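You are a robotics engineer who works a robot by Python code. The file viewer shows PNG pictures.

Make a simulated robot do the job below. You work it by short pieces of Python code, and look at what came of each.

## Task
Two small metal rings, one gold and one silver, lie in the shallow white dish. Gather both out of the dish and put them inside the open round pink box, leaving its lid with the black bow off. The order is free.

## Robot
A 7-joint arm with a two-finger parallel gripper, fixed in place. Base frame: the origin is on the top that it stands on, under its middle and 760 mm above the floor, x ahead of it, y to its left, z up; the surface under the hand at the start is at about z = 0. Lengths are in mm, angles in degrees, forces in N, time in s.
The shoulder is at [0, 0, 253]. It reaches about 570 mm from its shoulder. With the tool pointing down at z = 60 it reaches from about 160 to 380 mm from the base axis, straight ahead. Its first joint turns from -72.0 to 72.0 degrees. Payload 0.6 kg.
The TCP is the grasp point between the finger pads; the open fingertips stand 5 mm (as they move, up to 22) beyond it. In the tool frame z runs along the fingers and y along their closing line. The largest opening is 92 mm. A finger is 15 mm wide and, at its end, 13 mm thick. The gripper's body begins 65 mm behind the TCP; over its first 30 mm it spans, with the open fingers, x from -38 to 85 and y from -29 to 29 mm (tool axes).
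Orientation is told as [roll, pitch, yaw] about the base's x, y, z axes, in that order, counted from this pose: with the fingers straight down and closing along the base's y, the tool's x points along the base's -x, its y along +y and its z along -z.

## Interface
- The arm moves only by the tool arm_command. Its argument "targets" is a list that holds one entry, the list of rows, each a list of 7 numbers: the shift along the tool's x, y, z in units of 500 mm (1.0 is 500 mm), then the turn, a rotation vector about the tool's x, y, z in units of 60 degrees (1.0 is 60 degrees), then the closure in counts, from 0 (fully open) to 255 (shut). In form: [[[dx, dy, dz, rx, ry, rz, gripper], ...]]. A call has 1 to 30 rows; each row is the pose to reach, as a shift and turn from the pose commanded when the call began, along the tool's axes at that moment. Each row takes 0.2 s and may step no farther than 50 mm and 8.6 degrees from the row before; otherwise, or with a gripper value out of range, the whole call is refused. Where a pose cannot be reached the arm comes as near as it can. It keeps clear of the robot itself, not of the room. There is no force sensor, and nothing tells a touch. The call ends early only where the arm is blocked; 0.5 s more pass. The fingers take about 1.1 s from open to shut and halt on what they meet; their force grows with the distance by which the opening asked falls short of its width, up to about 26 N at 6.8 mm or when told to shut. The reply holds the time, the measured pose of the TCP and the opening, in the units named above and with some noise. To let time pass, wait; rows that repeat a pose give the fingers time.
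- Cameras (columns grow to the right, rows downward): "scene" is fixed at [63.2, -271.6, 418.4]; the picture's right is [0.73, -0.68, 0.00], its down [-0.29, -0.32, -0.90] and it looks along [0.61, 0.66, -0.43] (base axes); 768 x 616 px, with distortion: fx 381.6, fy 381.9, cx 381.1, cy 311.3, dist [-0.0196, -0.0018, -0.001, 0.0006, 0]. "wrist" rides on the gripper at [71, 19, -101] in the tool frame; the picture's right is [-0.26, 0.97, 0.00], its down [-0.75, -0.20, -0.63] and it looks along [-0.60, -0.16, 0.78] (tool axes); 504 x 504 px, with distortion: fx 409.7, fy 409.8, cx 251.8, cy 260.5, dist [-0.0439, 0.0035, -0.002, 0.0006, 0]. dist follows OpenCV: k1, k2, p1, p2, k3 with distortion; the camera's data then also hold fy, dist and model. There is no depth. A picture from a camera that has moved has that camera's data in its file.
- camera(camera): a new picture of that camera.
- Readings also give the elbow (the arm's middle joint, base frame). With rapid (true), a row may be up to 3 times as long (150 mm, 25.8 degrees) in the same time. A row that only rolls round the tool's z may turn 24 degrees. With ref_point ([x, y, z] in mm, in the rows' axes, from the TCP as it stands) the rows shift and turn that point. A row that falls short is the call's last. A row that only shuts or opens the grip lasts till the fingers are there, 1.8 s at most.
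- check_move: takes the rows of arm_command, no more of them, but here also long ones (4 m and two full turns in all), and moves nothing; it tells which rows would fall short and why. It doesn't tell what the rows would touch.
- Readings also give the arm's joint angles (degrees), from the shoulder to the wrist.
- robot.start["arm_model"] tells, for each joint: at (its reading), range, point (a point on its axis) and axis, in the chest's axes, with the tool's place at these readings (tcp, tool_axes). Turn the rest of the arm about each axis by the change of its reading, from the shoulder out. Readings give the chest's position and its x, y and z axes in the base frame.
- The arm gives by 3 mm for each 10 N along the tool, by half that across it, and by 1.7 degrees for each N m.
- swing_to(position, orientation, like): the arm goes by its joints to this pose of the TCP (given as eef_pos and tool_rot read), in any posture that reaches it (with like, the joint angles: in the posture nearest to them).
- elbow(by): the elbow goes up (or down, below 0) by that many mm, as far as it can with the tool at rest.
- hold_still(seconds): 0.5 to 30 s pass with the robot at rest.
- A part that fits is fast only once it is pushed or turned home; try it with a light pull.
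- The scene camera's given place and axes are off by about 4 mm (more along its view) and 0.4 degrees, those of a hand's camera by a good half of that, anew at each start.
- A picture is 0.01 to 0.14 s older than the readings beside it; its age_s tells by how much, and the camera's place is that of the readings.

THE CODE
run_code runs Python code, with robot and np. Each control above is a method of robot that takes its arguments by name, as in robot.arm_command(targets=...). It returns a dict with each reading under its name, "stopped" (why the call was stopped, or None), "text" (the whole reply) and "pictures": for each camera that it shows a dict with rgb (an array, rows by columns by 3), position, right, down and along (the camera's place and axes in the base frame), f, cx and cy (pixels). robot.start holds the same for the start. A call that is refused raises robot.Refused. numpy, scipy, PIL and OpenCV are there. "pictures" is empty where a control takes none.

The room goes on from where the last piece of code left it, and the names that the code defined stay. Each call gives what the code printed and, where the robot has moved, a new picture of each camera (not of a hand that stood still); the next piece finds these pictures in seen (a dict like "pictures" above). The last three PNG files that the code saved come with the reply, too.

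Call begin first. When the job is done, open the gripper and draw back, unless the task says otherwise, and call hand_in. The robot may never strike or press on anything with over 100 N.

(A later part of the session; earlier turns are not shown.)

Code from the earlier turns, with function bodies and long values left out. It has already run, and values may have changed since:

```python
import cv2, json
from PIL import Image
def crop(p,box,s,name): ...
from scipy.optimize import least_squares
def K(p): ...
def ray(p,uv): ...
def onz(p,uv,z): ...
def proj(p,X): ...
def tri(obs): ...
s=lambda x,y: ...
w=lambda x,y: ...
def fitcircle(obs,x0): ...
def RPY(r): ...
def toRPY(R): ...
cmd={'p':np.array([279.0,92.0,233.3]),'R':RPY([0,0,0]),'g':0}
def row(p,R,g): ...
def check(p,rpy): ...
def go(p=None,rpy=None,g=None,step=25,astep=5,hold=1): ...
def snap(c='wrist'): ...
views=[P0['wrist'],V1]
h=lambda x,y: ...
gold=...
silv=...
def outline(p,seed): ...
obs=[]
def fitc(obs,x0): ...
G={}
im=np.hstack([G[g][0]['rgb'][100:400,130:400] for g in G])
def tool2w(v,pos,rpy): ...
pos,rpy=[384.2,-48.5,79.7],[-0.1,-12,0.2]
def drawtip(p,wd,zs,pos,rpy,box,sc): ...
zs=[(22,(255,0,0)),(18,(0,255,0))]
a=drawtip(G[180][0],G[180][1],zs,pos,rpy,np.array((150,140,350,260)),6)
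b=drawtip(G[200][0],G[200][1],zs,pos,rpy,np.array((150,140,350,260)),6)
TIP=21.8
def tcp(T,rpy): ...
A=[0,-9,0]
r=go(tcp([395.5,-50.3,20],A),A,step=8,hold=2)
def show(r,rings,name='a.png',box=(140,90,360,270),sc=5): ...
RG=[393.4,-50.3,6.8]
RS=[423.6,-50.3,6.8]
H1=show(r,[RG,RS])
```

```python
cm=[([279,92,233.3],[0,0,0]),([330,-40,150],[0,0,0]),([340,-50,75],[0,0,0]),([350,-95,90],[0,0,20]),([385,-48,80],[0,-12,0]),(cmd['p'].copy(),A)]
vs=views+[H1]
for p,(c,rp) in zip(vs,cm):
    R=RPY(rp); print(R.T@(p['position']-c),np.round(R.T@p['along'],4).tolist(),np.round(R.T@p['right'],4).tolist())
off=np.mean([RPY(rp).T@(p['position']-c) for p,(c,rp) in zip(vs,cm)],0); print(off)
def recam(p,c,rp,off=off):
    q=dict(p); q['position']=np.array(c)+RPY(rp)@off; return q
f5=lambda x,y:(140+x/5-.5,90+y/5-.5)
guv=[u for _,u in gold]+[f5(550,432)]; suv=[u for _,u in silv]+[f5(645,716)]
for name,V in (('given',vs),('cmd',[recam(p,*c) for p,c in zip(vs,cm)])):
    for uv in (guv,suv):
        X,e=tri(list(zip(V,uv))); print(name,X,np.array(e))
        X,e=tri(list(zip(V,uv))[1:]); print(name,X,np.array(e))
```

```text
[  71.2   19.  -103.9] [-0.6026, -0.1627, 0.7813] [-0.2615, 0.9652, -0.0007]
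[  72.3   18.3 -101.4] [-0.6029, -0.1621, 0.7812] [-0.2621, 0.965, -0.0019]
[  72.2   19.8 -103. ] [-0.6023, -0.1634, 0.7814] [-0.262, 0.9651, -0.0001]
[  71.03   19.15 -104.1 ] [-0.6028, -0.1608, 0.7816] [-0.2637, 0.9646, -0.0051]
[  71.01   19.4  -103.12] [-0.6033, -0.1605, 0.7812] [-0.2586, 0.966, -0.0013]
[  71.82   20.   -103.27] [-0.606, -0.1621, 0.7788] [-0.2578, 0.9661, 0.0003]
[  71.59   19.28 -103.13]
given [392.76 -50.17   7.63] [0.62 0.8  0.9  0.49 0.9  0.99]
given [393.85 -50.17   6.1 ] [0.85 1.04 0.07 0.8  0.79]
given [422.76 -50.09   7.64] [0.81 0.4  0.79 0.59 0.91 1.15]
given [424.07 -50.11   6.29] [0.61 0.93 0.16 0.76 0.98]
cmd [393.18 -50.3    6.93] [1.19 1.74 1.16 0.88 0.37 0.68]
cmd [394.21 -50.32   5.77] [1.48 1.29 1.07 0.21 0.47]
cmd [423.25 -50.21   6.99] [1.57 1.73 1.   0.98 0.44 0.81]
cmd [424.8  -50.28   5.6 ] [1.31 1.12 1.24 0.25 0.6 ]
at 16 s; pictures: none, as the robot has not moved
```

```python
def goldc(p):
    hsv=cv2.cvtColor(cv2.resize(p['rgb'],None,fx=3,fy=3,interpolation=cv2.INTER_CUBIC),cv2.COLOR_RGB2HSV)
    m=((hsv[...,1]>150)&(hsv[...,0]>12)&(hsv[...,0]<28)&(hsv[...,2]>70)).astype(np.uint8)
    mm=np.zeros_like(m); mm[130*3:260*3,200*3:300*3]=1; m*=mm
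    m=cv2.morphologyEx(m,cv2.MORPH_CLOSE,np.ones((7,7),np.uint8))
    c=max(cv2.findContours(m,cv2.RETR_EXTERNAL,cv2.CHAIN_APPROX_NONE)[0],key=len)
    hull=cv2.convexHull(c); M=cv2.moments(hull)
    return np.array([M['m10']/M['m00']/3,M['m01']/M['m00']/3,np.sqrt(M['m00'])/3])
print(goldc(H1))
D=[]
for z in (13,10,8.5,7.5):
    r=go(tcp([395.8,-50.2,z],A),A,step=4,hold=2); p=snap(); D.append((z,p)); print('   ',z,goldc(p))
crop(p,(140,110,360,290),5,'a.png'); crop(snap('scene'),(400,390,510,480),8,'b.png')
```

```text
[249.87 176.74  48.64]
cmd [392.39 -50.2   34.53] [ 0. -9.  0.] 180 | got [392.1, -50.1, 35.0] [-0.2, -9.1, 0.2] w 26.9 stop None t 16.9
    13 [250.42 189.28  50.04]
cmd [392.39 -50.2   31.53] [ 0. -9.  0.] 180 | got [392.7, -50.7, 30.6] [-0.2, -9.0, 0.2] w 26.9 stop None t 17.6
    10 [250.77 194.74  50.63]
cmd [392.39 -50.2   30.03] [ 0. -9.  0.] 180 | got [392.0, -51.6, 30.4] [-0.1, -9.0, 0.2] w 26.9 stop None t 18.3
    8.5 [250.95 196.51  50.82]
cmd [392.39 -50.2   29.03] [ 0. -9.  0.] 180 | got [392.0, -51.7, 30.3] [-0.1, -9.2, 0.1] w 27.6 stop None t 19.0
    7.5 [251.23 196.56  50.8 ]
at 19 s; pictures: scene, wrist, a.png, b.png
```

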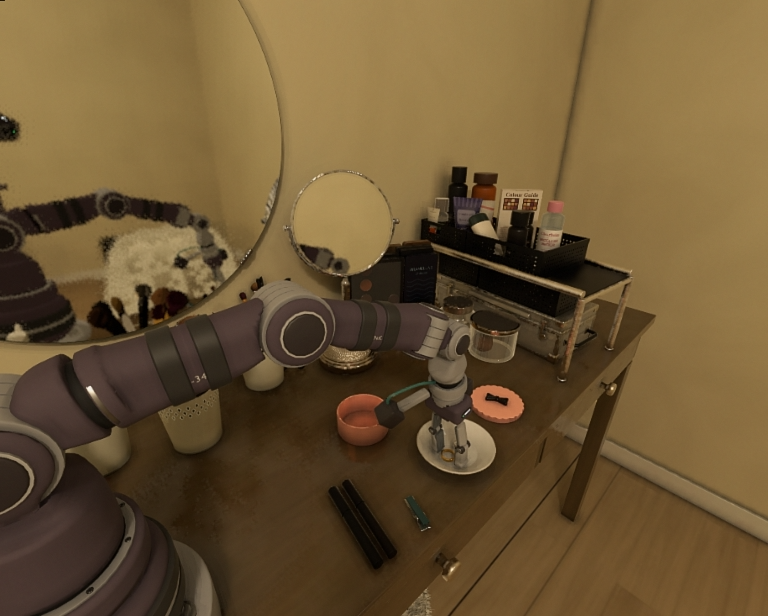

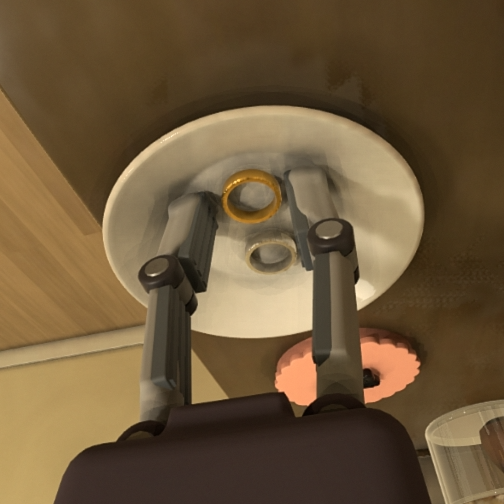

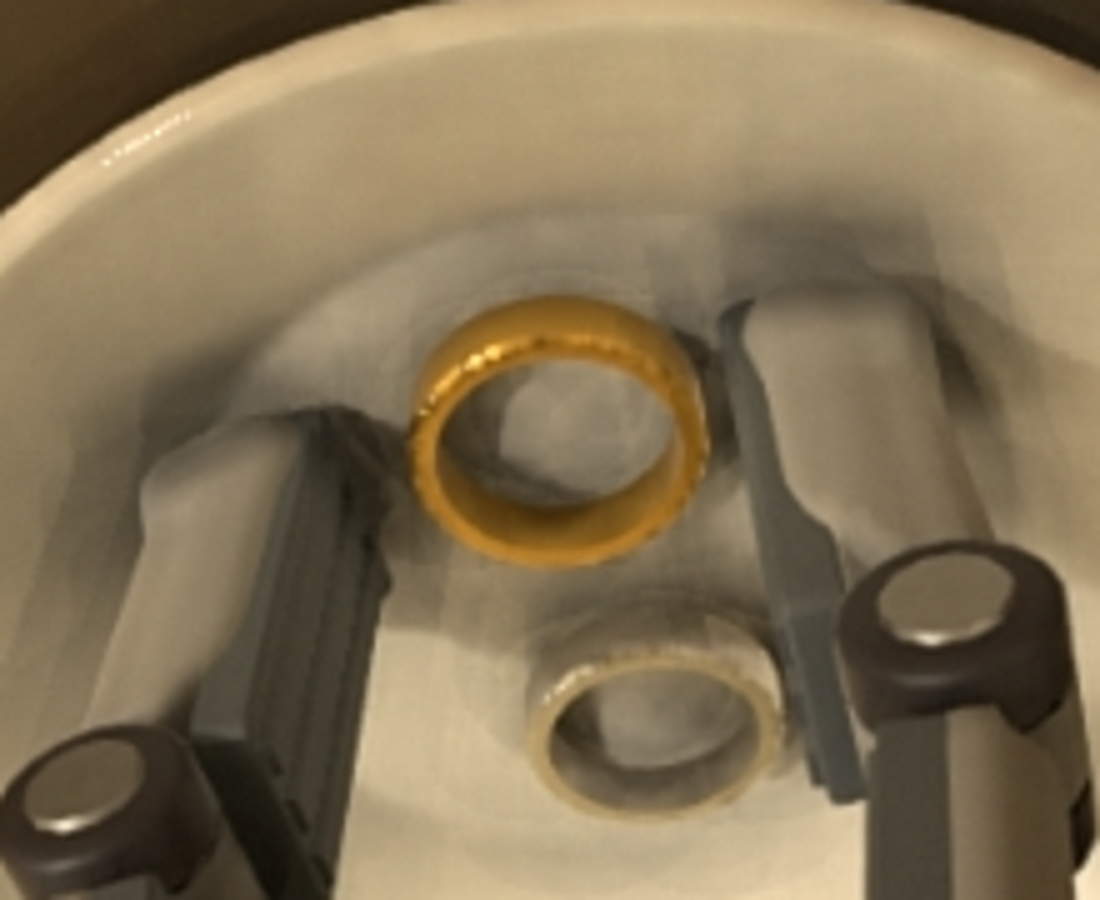

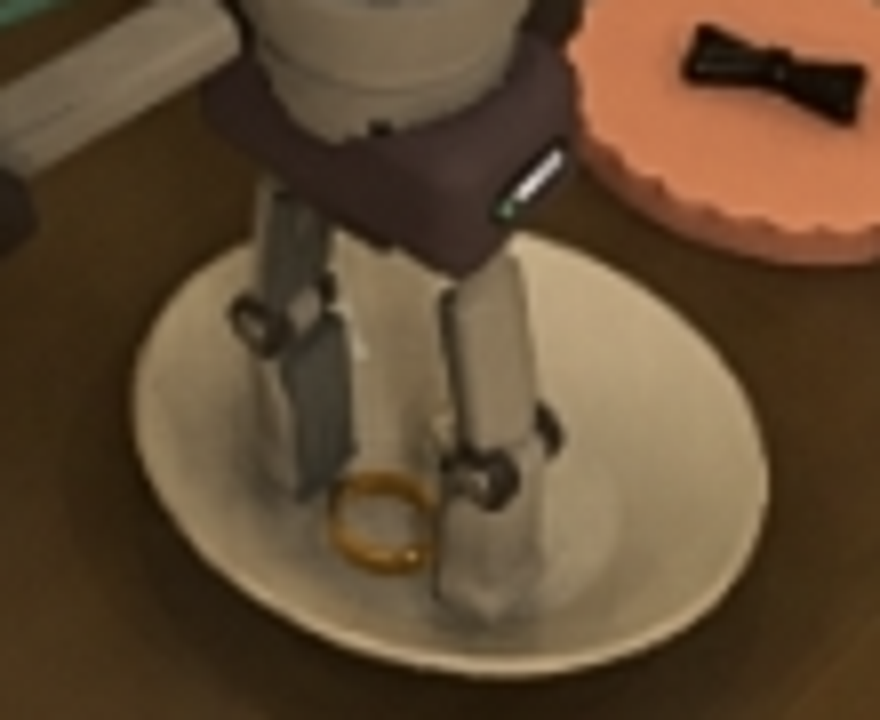

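```python
go(tcp([395.8,-50.2,10],A),A,hold=1)
go(tcp([397.6,-49.4,10],A),A,hold=1)
go(g=190,hold=2)
prev=goldc(snap()); print(prev)
for z in (9,8,7,6,5):
    r=go(tcp([397.6,-49.4,z],A),A,step=4,hold=2); p=snap(); c=goldc(p); print('   ',z,c,c-prev)
    if c[1]-prev[1]<1.0: break
    prev=c
crop(p,(140,110,360,290),5,'a.png'); crop(snap('scene'),(400,390,510,480),8,'b.png')
```

```text
cmd [392.39 -50.2   31.53] [ 0. -9.  0.] 180 | got [393.7, -51.2, 31.1] [0.0, -8.9, 0.2] w 26.6 stop None t 19.6
cmd [394.19 -49.4   31.53] [ 0. -9.  0.] 180 | got [394.1, -51.3, 30.7] [-0.1, -8.9, 0.2] w 26.6 stop None t 20.0
cmd [394.19 -49.4   31.53] [ 0. -9.  0.] 190 | got [394.1, -49.2, 31.5] [-0.1, -9.0, 0.2] w 22.9 stop None t 20.8
[248.88 192.7   50.43]
cmd [394.19 -49.4   30.53] [ 0. -9.  0.] 190 | got [394.0, -50.9, 30.8] [-0.1, -8.9, 0.2] w 22.9 stop None t 21.5
    9 [249.06 194.63  50.69] [0.18 1.93 0.25]
cmd [394.19 -49.4   29.53] [ 0. -9.  0.] 190 | got [393.2, -49.9, 30.5] [0.0, -8.9, 0.3] w 22.9 stop None t 22.2
    8 [247.47 194.52  50.61] [-1.59 -0.11 -0.07]
at 22 s; pictures: scene, wrist, a.png, b.png
```

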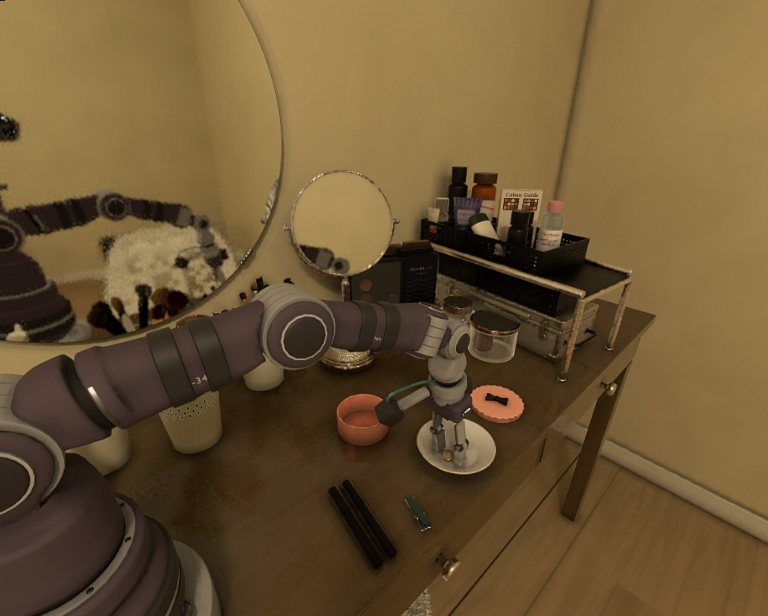

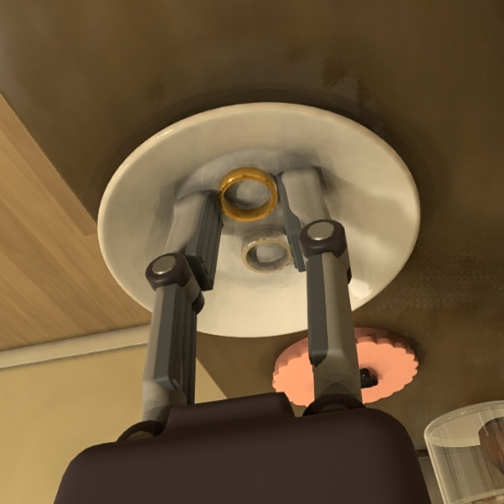

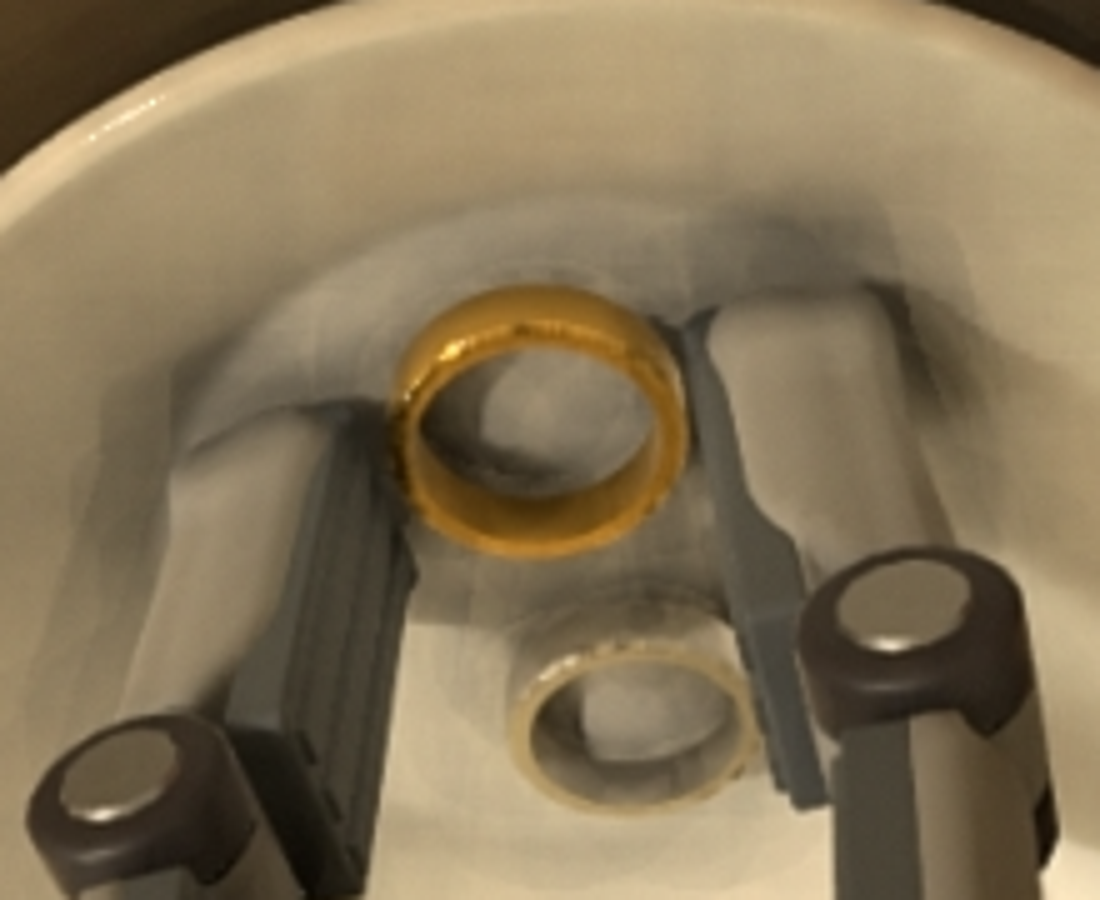

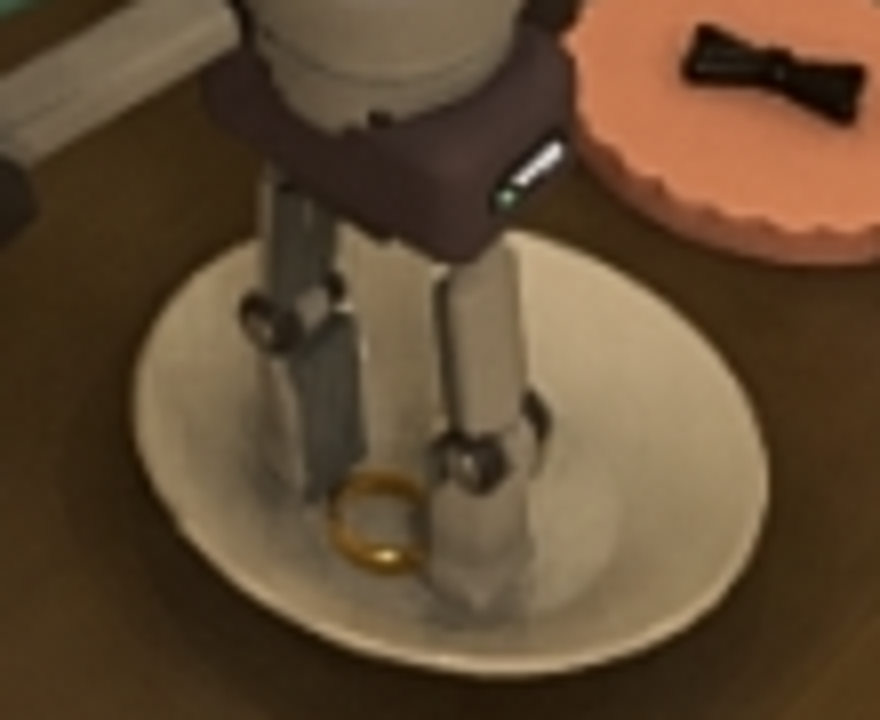

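```python
go(tcp([397.4,-49.7,9.5],A),A,hold=1)
go(g=210,hold=3); p1=snap(); print(goldc(p1))
r=go(tcp([397.4,-49.7,30],A),A,step=5,hold=1); p2=snap(); print(goldc(p2))
crop(p1,(140,110,360,290),4,'a.png'); crop(p2,(140,110,360,290),4,'b.png'); crop(snap('scene'),(400,380,510,480),8,'c.png')
```

```text
cmd [393.99 -49.7   31.03] [ 0. -9.  0.] 190 | got [392.8, -50.6, 30.7] [0.0, -8.9, 0.2] w 22.9 stop None t 22.7
cmd [393.99 -49.7   31.03] [ 0. -9.  0.] 210 | got [392.7, -50.7, 30.9] [0.0, -8.9, 0.2] w 21.2 stop None t 24.1
[247.75 195.92  50.02]
cmd [393.99 -49.7   51.53] [ 0. -9.  0.] 210 | got [394.3, -49.9, 52.3] [0.0, -8.9, 0.2] w 21.2 stop None t 25.5
[247.86 196.06  49.95]
at 26 s; pictures: scene, wrist, a.png, b.png, c.png
```

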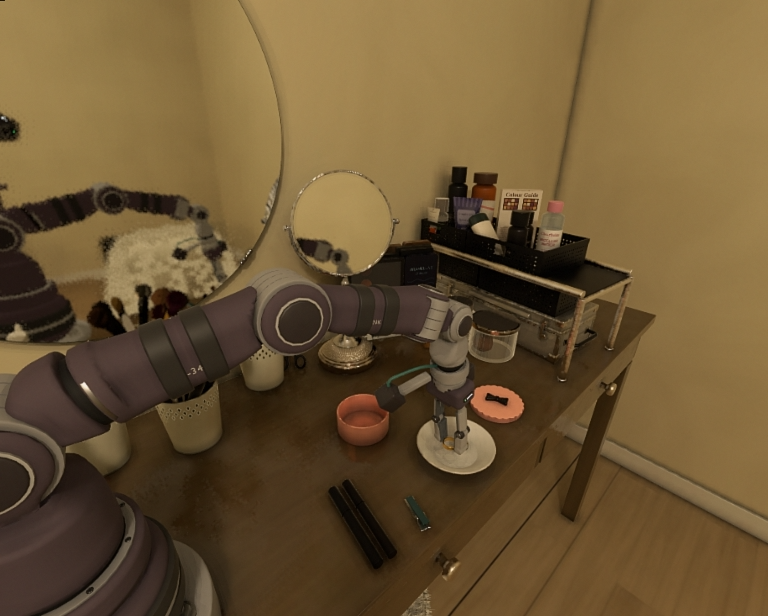

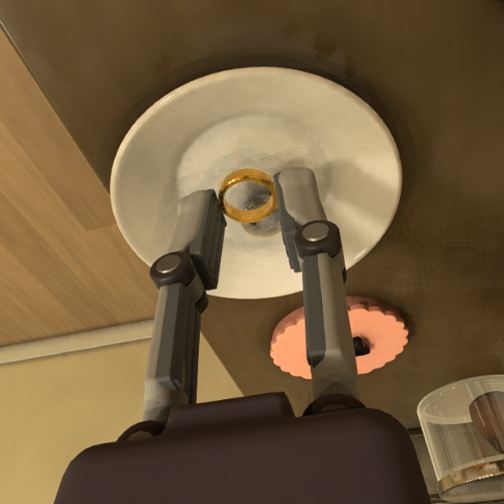

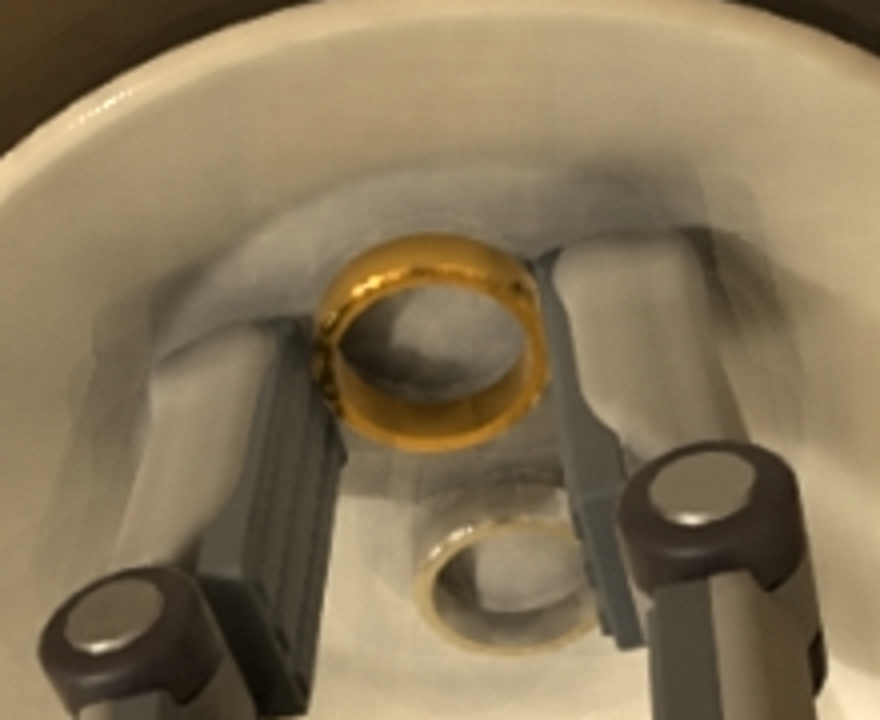

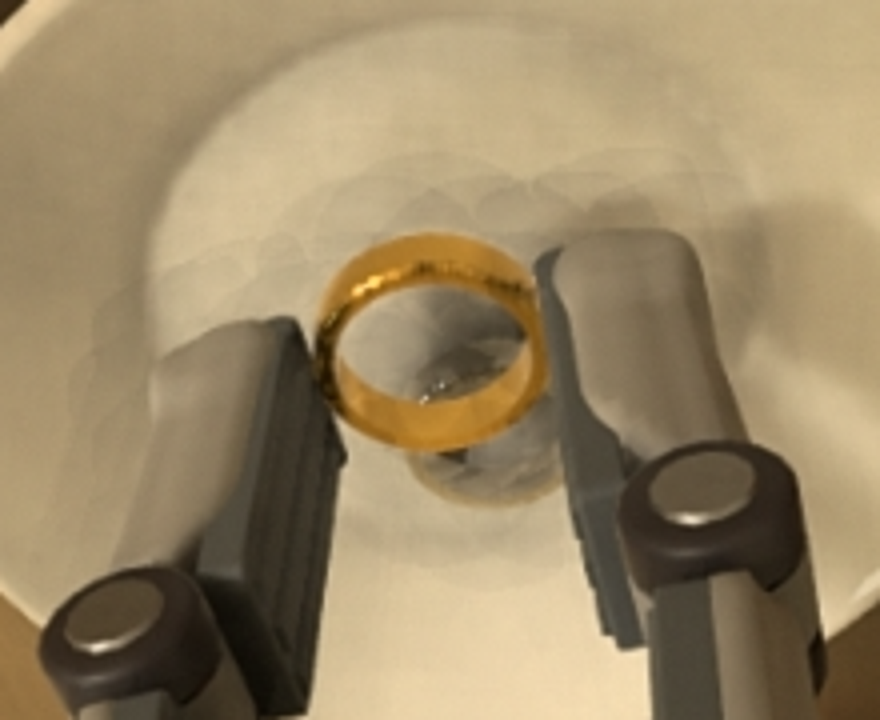

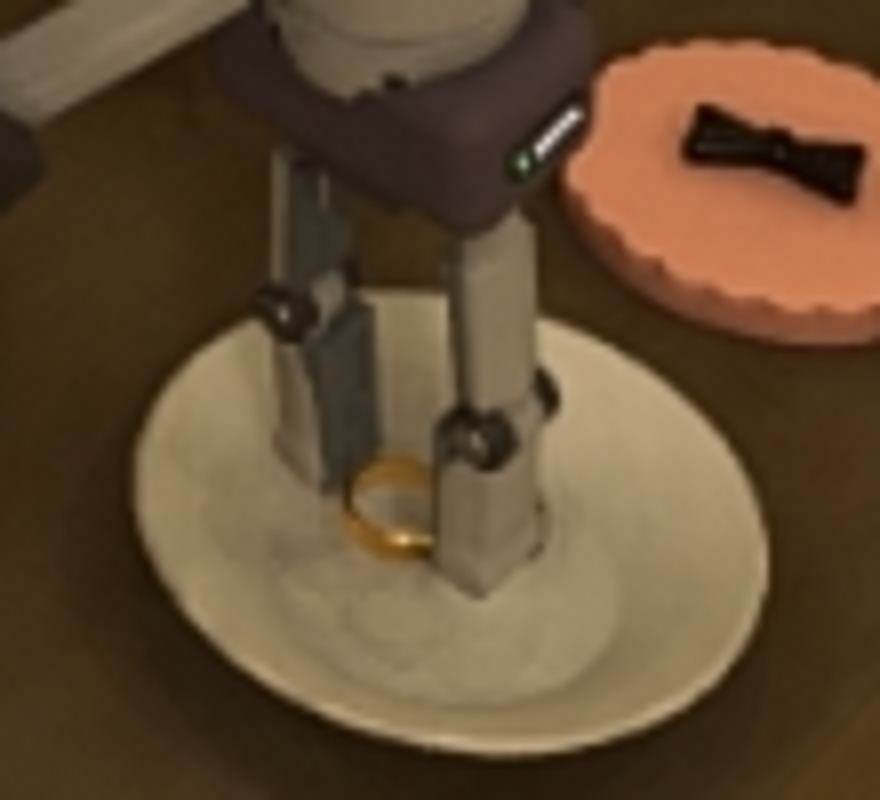

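```python
go(tcp([392,-49.7,70],A),A,step=12)
go(tcp([335,45,70],A),A,step=12); B1=snap()
go(tcp([325,80,70],A),A,step=12); B2=snap()
crop(B1,(0,0,504,504),2,'a.png'); crop(B2,(0,0,504,504),2,'b.png')
```

```text
cmd [388.59 -49.7   91.53] [ 0. -9.  0.] 210 | got [389.8, -49.8, 92.0] [0.0, -8.9, 0.2] w 21.2 stop None t 26.8
cmd [331.59  45.    91.53] [ 0. -9.  0.] 210 | got [330.7, 43.2, 91.8] [0.0, -9.0, 0.2] w 21.2 stop None t 29.2
cmd [321.59  80.    91.53] [ 0. -9.  0.] 210 | got [321.8, 78.0, 90.7] [0.0, -8.9, 0.2] w 21.2 stop None t 30.4
at 30 s; pictures: scene, wrist, a.png, b.png
```

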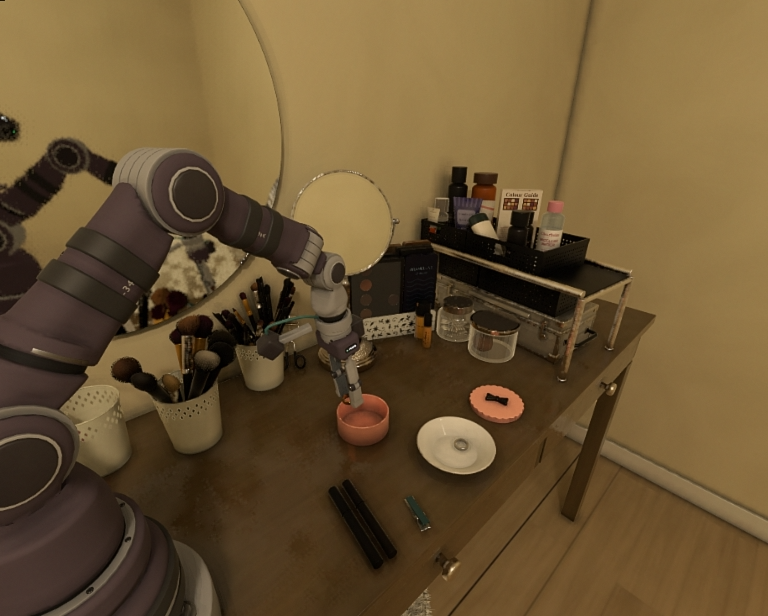

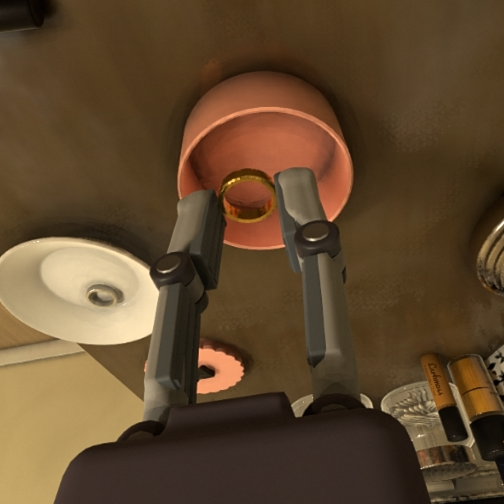

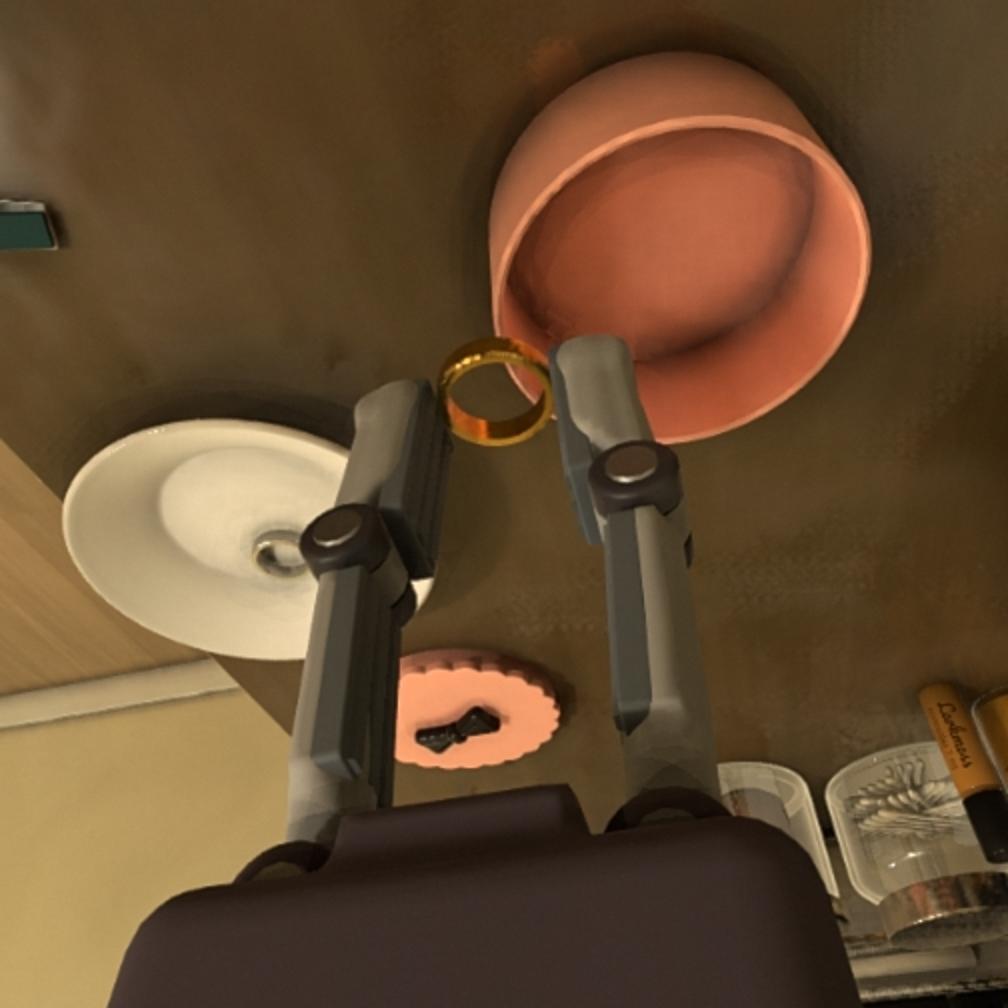

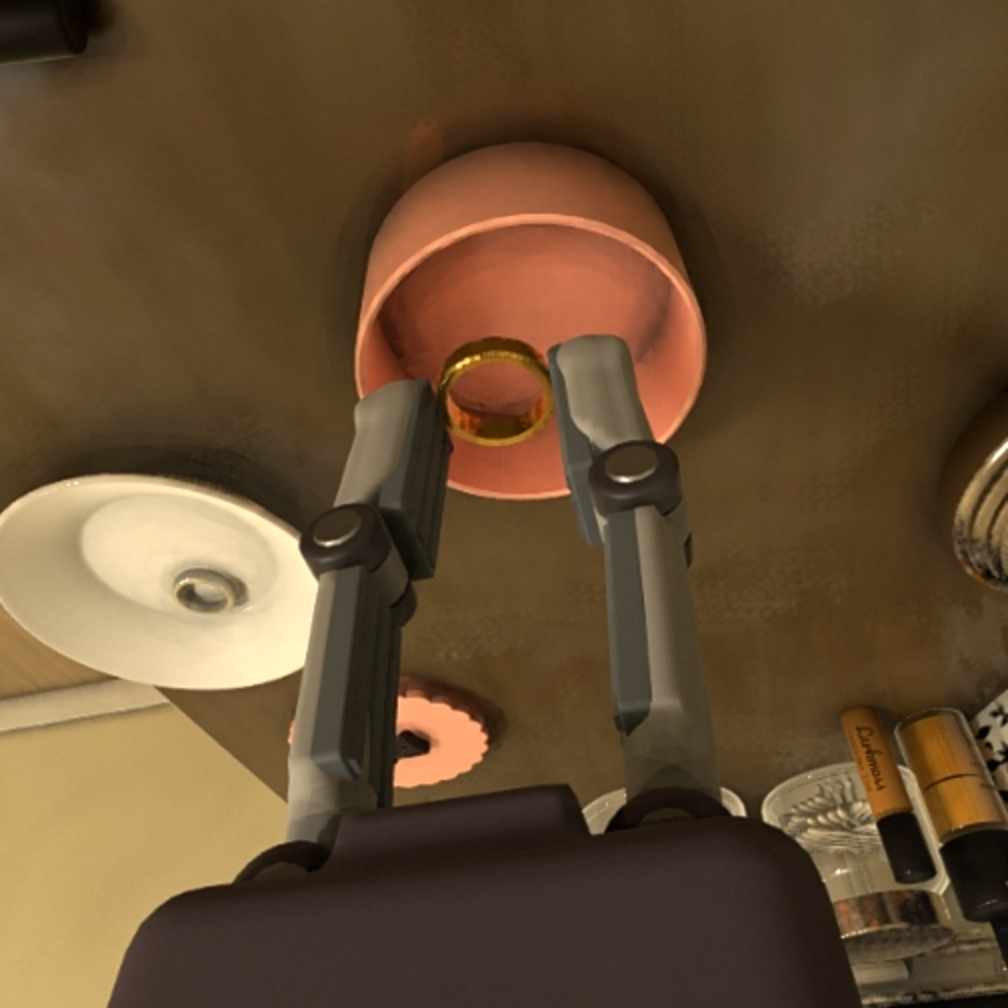

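```python
rim=[(B1,[h(*q) for q in [(497,310),(530,212),(610,146),(710,121),(810,148),(866,250),(835,345),(750,415),(670,441)]]),
     (B2,[h(*q) for q in [(359,360),(385,288),(450,236),(535,219),(630,240),(690,300),(703,360),(680,425),(515,497),(460,487)]]),
     (views[0],[w(*q) for q in [(570,280),(765,98),(960,275),(765,460),(620,405),(915,395)]])]
bx=fitc(rim,[347,80,35,36]); print('rim',bx)
base=[(B1,[h(*q) for q in [(520,145),(590,80),(680,52),(760,72)]]),(B2,[h(*q) for q in [(400,200),(460,157),(530,142),(600,158),(650,198)]])]
fl=[(B1,[h(*q) for q in [(812,200),(785,280),(720,335),(660,358),(540,325)]]),(B2,[h(*q) for q in [(672,290),(650,350),(400,360),(380,320)]]),(views[0],[w(*q) for q in [(598,250),(650,345),(760,380),(870,340),(930,240)]])]
for n,o in (('base',base),('floor',fl)):
    for z in (-3,0,3,6,9):
        print(n,z,np.round([np.linalg.norm(onz(p,uv,z)[:2]-bx[0][:2]) for p,pts in o for uv in pts],1))
```

```text
rim (array([349.04,  79.88,  31.27,  38.88]), np.float64(0.44376140971260725))
base -3 [38.2 37.9 38.9 39.5 39.9 39.5 39.5 39.2 39. ]
base 0 [39.  39.  39.8 39.9 40.7 40.7 40.8 40.2 39.5]
base 3 [39.8 40.2 40.8 40.4 41.5 41.9 42.  41.3 40. ]
base 6 [40.7 41.3 41.7 41.  42.3 43.1 43.2 42.3 40.6]
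base 9 [41.6 42.4 42.7 41.5 43.2 44.3 44.5 43.4 41.3]
floor -3 [38.2 39.8 39.5 40.2 38.6 37.9 38.6 38.6 38.3 35.9 37.6 37.3 37.2 37.4]
floor 0 [37.2 37.9 37.2 37.9 37.4 37.2 37.  37.3 37.6 35.5 36.4 35.7 35.9 36.9]
floor 3 [36.2 36.  34.8 35.6 36.2 36.6 35.5 36.1 37.1 35.1 35.2 34.1 34.6 36.5]
floor 6 [35.4 34.2 32.5 33.3 35.1 36.  34.  34.9 36.6 34.8 34.  32.5 33.4 36.1]
floor 9 [34.6 32.5 30.2 31.  34.1 35.7 32.6 33.9 36.3 34.5 32.8 30.9 32.1 35.8]
at 30 s; pictures: none, as the robot has not moved
```

```python
Bp=[0,-4,0]
go(tcp([342,80,55],Bp),Bp,step=10)
r=go(tcp([342,80,22],Bp),Bp,step=7,hold=2); p=snap()
crop(p,(100,70,420,330),3,'a.png'); crop(snap('scene'),(310,350,420,460),8,'b.png')
```

```text
cmd [340.48  80.    76.75] [ 0. -4.  0.] 210 | got [341.1, 79.0, 77.0] [-0.1, -4.0, 0.1] w 21.2 stop None t 31.5
cmd [340.48  80.    43.75] [ 0. -4.  0.] 210 | got [338.4, 80.3, 44.6] [-0.1, -4.0, 0.1] w 21.2 stop None t 33.0
at 33 s; pictures: scene, wrist, a.png, b.png
```

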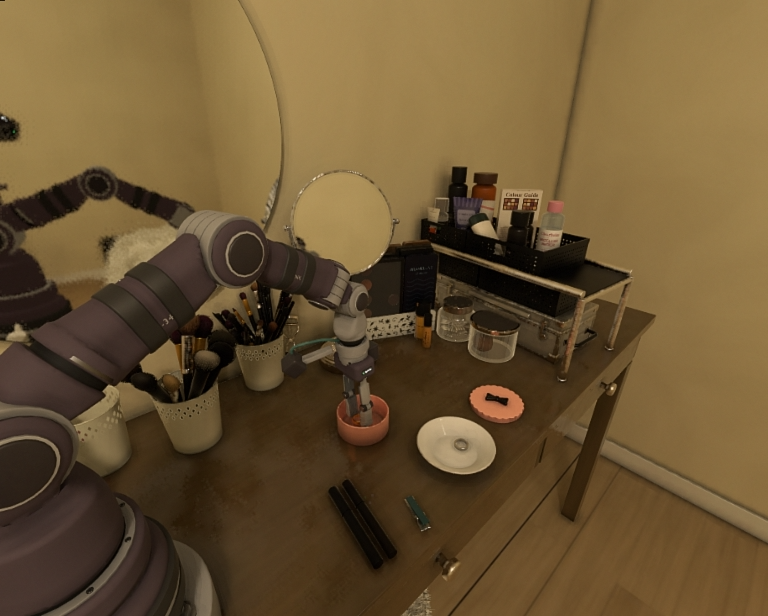

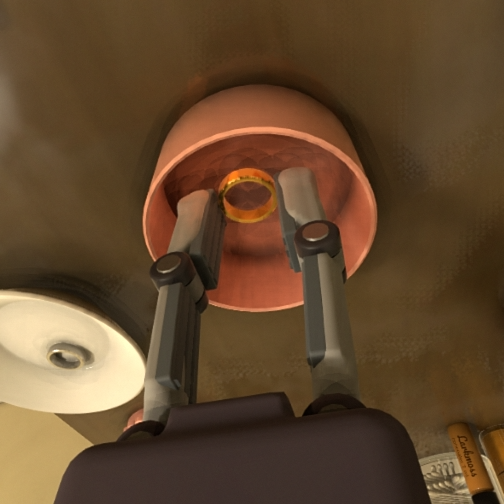

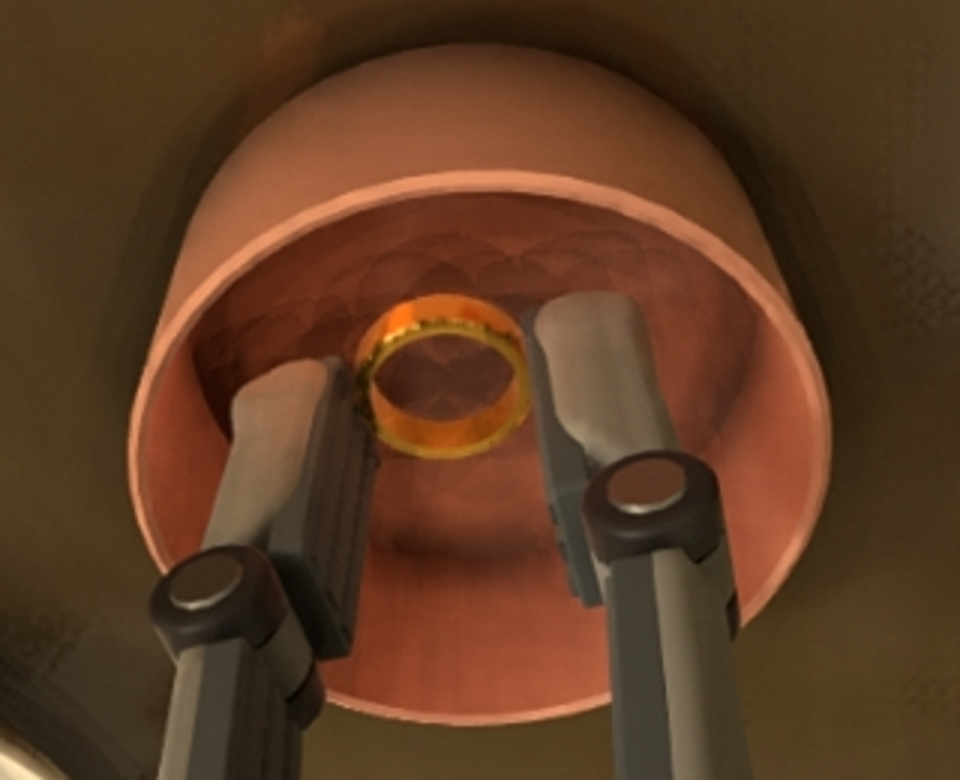

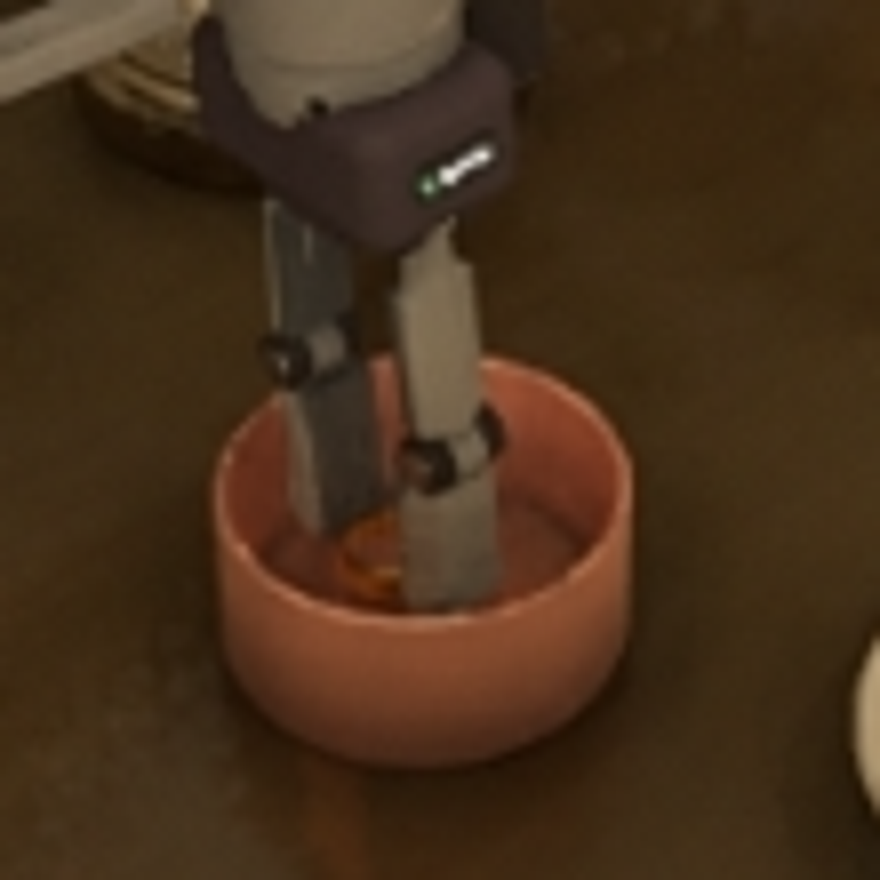

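```python
def rimrow(p,lo=95,hi=165,c0=245,c1=275):
    g=p['rgb'][lo:hi,c0:c1,1].astype(float).mean(1); d=g[:-2]-g[2:]; i=int(np.argmax(d)); ww=d[i-2:i+3].clip(0)
    return lo+1+i+(ww*np.arange(-2,3)).sum()/ww.sum()
prev=rimrow(p); pz=22; print(prev)
for z in (13,10,8.5,7.5,6.5,5.5,4.5):
    r=go(tcp([342,80,z],Bp),Bp,step=4,hold=2); p=snap(); c=rimrow(p,hi=172); rate=(c-prev)/(pz-z); print('   ',z,round(c,2),round(rate,2))
    if rate<1.2: break
    prev,pz=c,z
crop(p,(100,70,420,330),3,'a.png'); crop(snap('scene'),(310,350,420,460),8,'b.png')
```

```text
132.9267372957443
cmd [340.48  80.    34.75] [ 0. -4.  0.] 210 | got [339.7, 79.1, 34.5] [-0.1, -4.0, 0.1] w 21.2 stop None t 34.1
    13 149.42 1.83
cmd [340.48  80.    31.75] [ 0. -4.  0.] 210 | got [340.1, 78.9, 31.0] [-0.1, -4.1, 0.1] w 21.2 stop None t 34.8
    10 155.79 2.12
cmd [340.48  80.    30.25] [ 0. -4.  0.] 210 | got [341.1, 79.5, 29.1] [-0.1, -4.0, 0.1] w 21.2 stop None t 35.5
    8.5 158.4 1.74
cmd [340.48  80.    29.25] [ 0. -4.  0.] 210 | got [340.2, 78.6, 29.0] [-0.1, -4.0, 0.1] w 21.2 stop None t 36.2
    7.5 160.42 2.02
cmd [340.48  80.    28.25] [ 0. -4.  0.] 210 | got [341.6, 79.7, 28.0] [-0.1, -4.0, 0.1] w 21.2 stop None t 36.9
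    6.5 162.42 2.0
cmd [340.48  80.    27.25] [ 0. -4.  0.] 210 | got [341.6, 79.7, 27.8] [-0.1, -4.1, 0.1] w 21.2 stop None t 37.6
    5.5 162.84 0.42
at 38 s; pictures: scene, wrist, a.png, b.png
```

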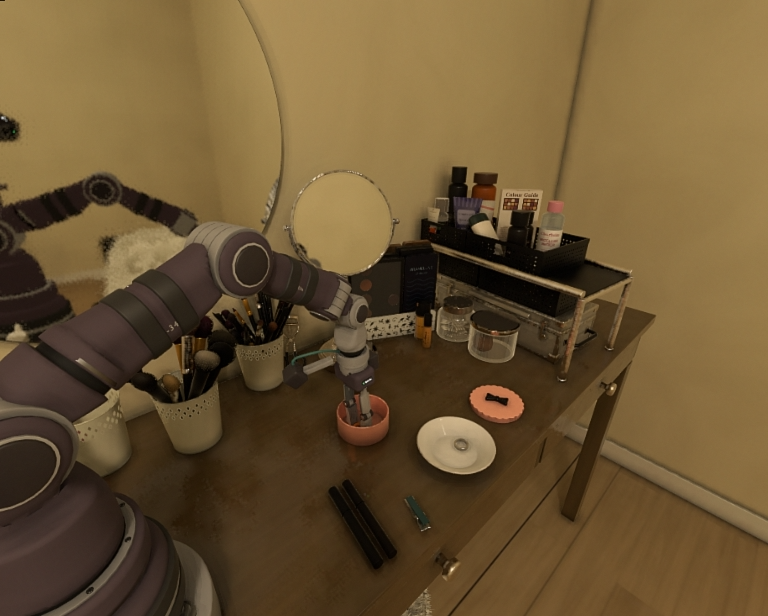

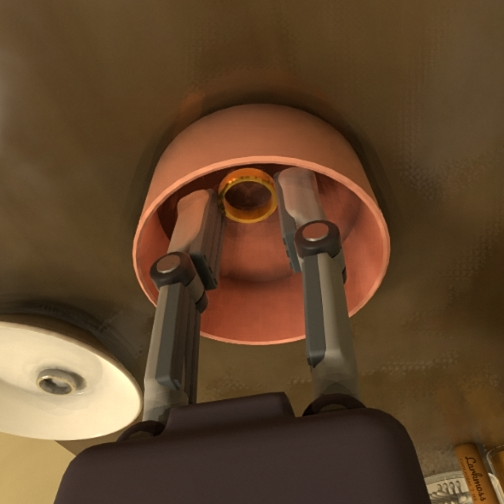

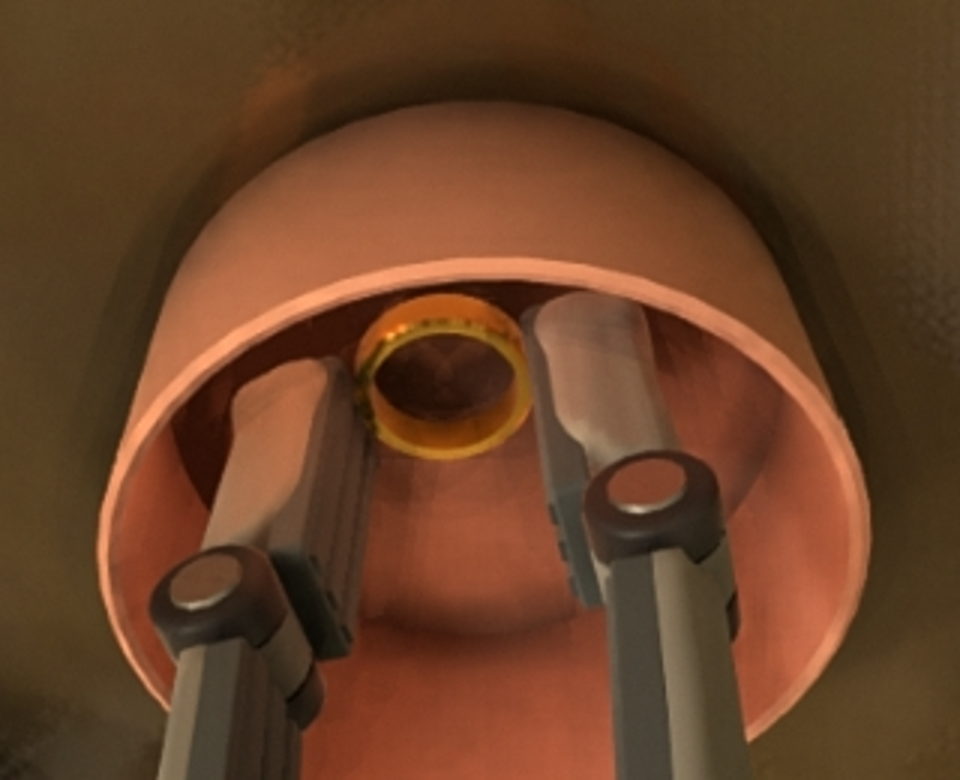

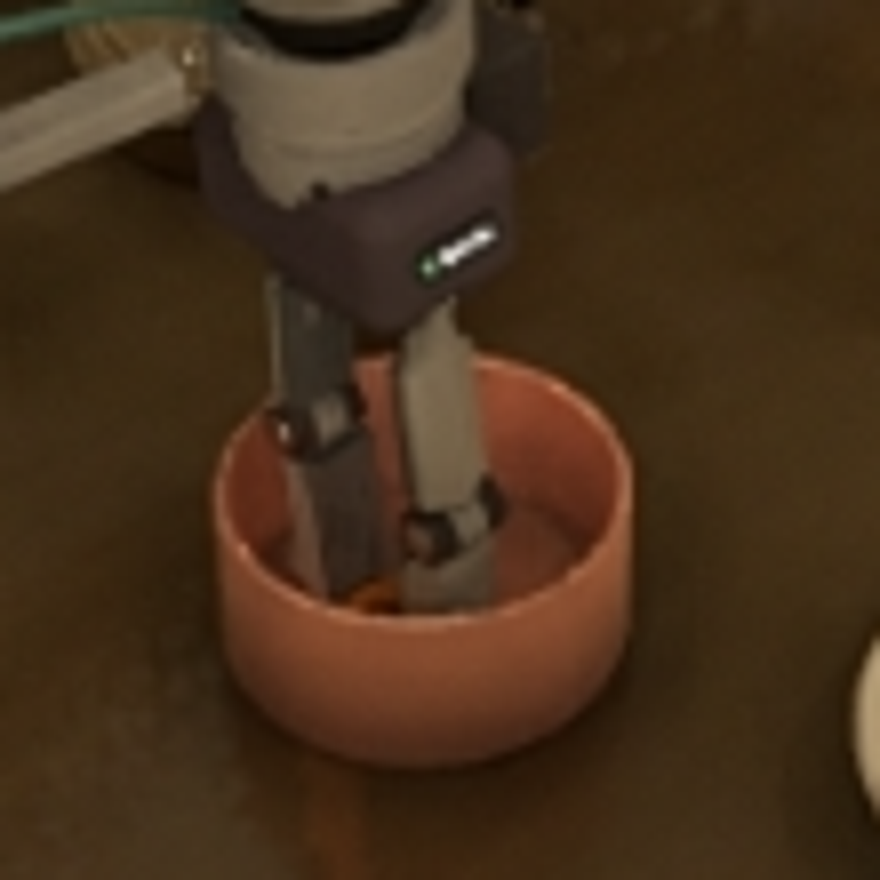

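```python
go(tcp([342,80,6.4],Bp),Bp,hold=1)
go(g=184,hold=3)
go(tcp([342,80,18],Bp),Bp,step=4); p1=snap()
go(tcp([342,80,70],Bp),Bp,step=10); p2=snap()
crop(p1,(100,70,420,330),3,'a.png'); crop(p2,(100,0,420,260),3,'b.png')
```

```text
cmd [340.48  80.    28.15] [ 0. -4.  0.] 210 | got [339.8, 80.4, 27.4] [-0.1, -4.1, 0.1] w 21.2 stop None t 38.2
cmd [340.48  80.    28.15] [ 0. -4.  0.] 184 | got [339.7, 80.5, 27.4] [-0.1, -4.1, 0.1] w 25.3 stop None t 39.3
cmd [340.48  80.    39.75] [ 0. -4.  0.] 184 | got [340.4, 79.7, 40.3] [-0.1, -4.1, 0.1] w 25.3 stop None t 40.3
cmd [340.48  80.    91.75] [ 0. -4.  0.] 184 | got [341.0, 78.9, 91.6] [-0.1, -4.1, 0.1] w 25.3 stop None t 41.9
at 42 s; pictures: scene, wrist, a.png, b.png
```

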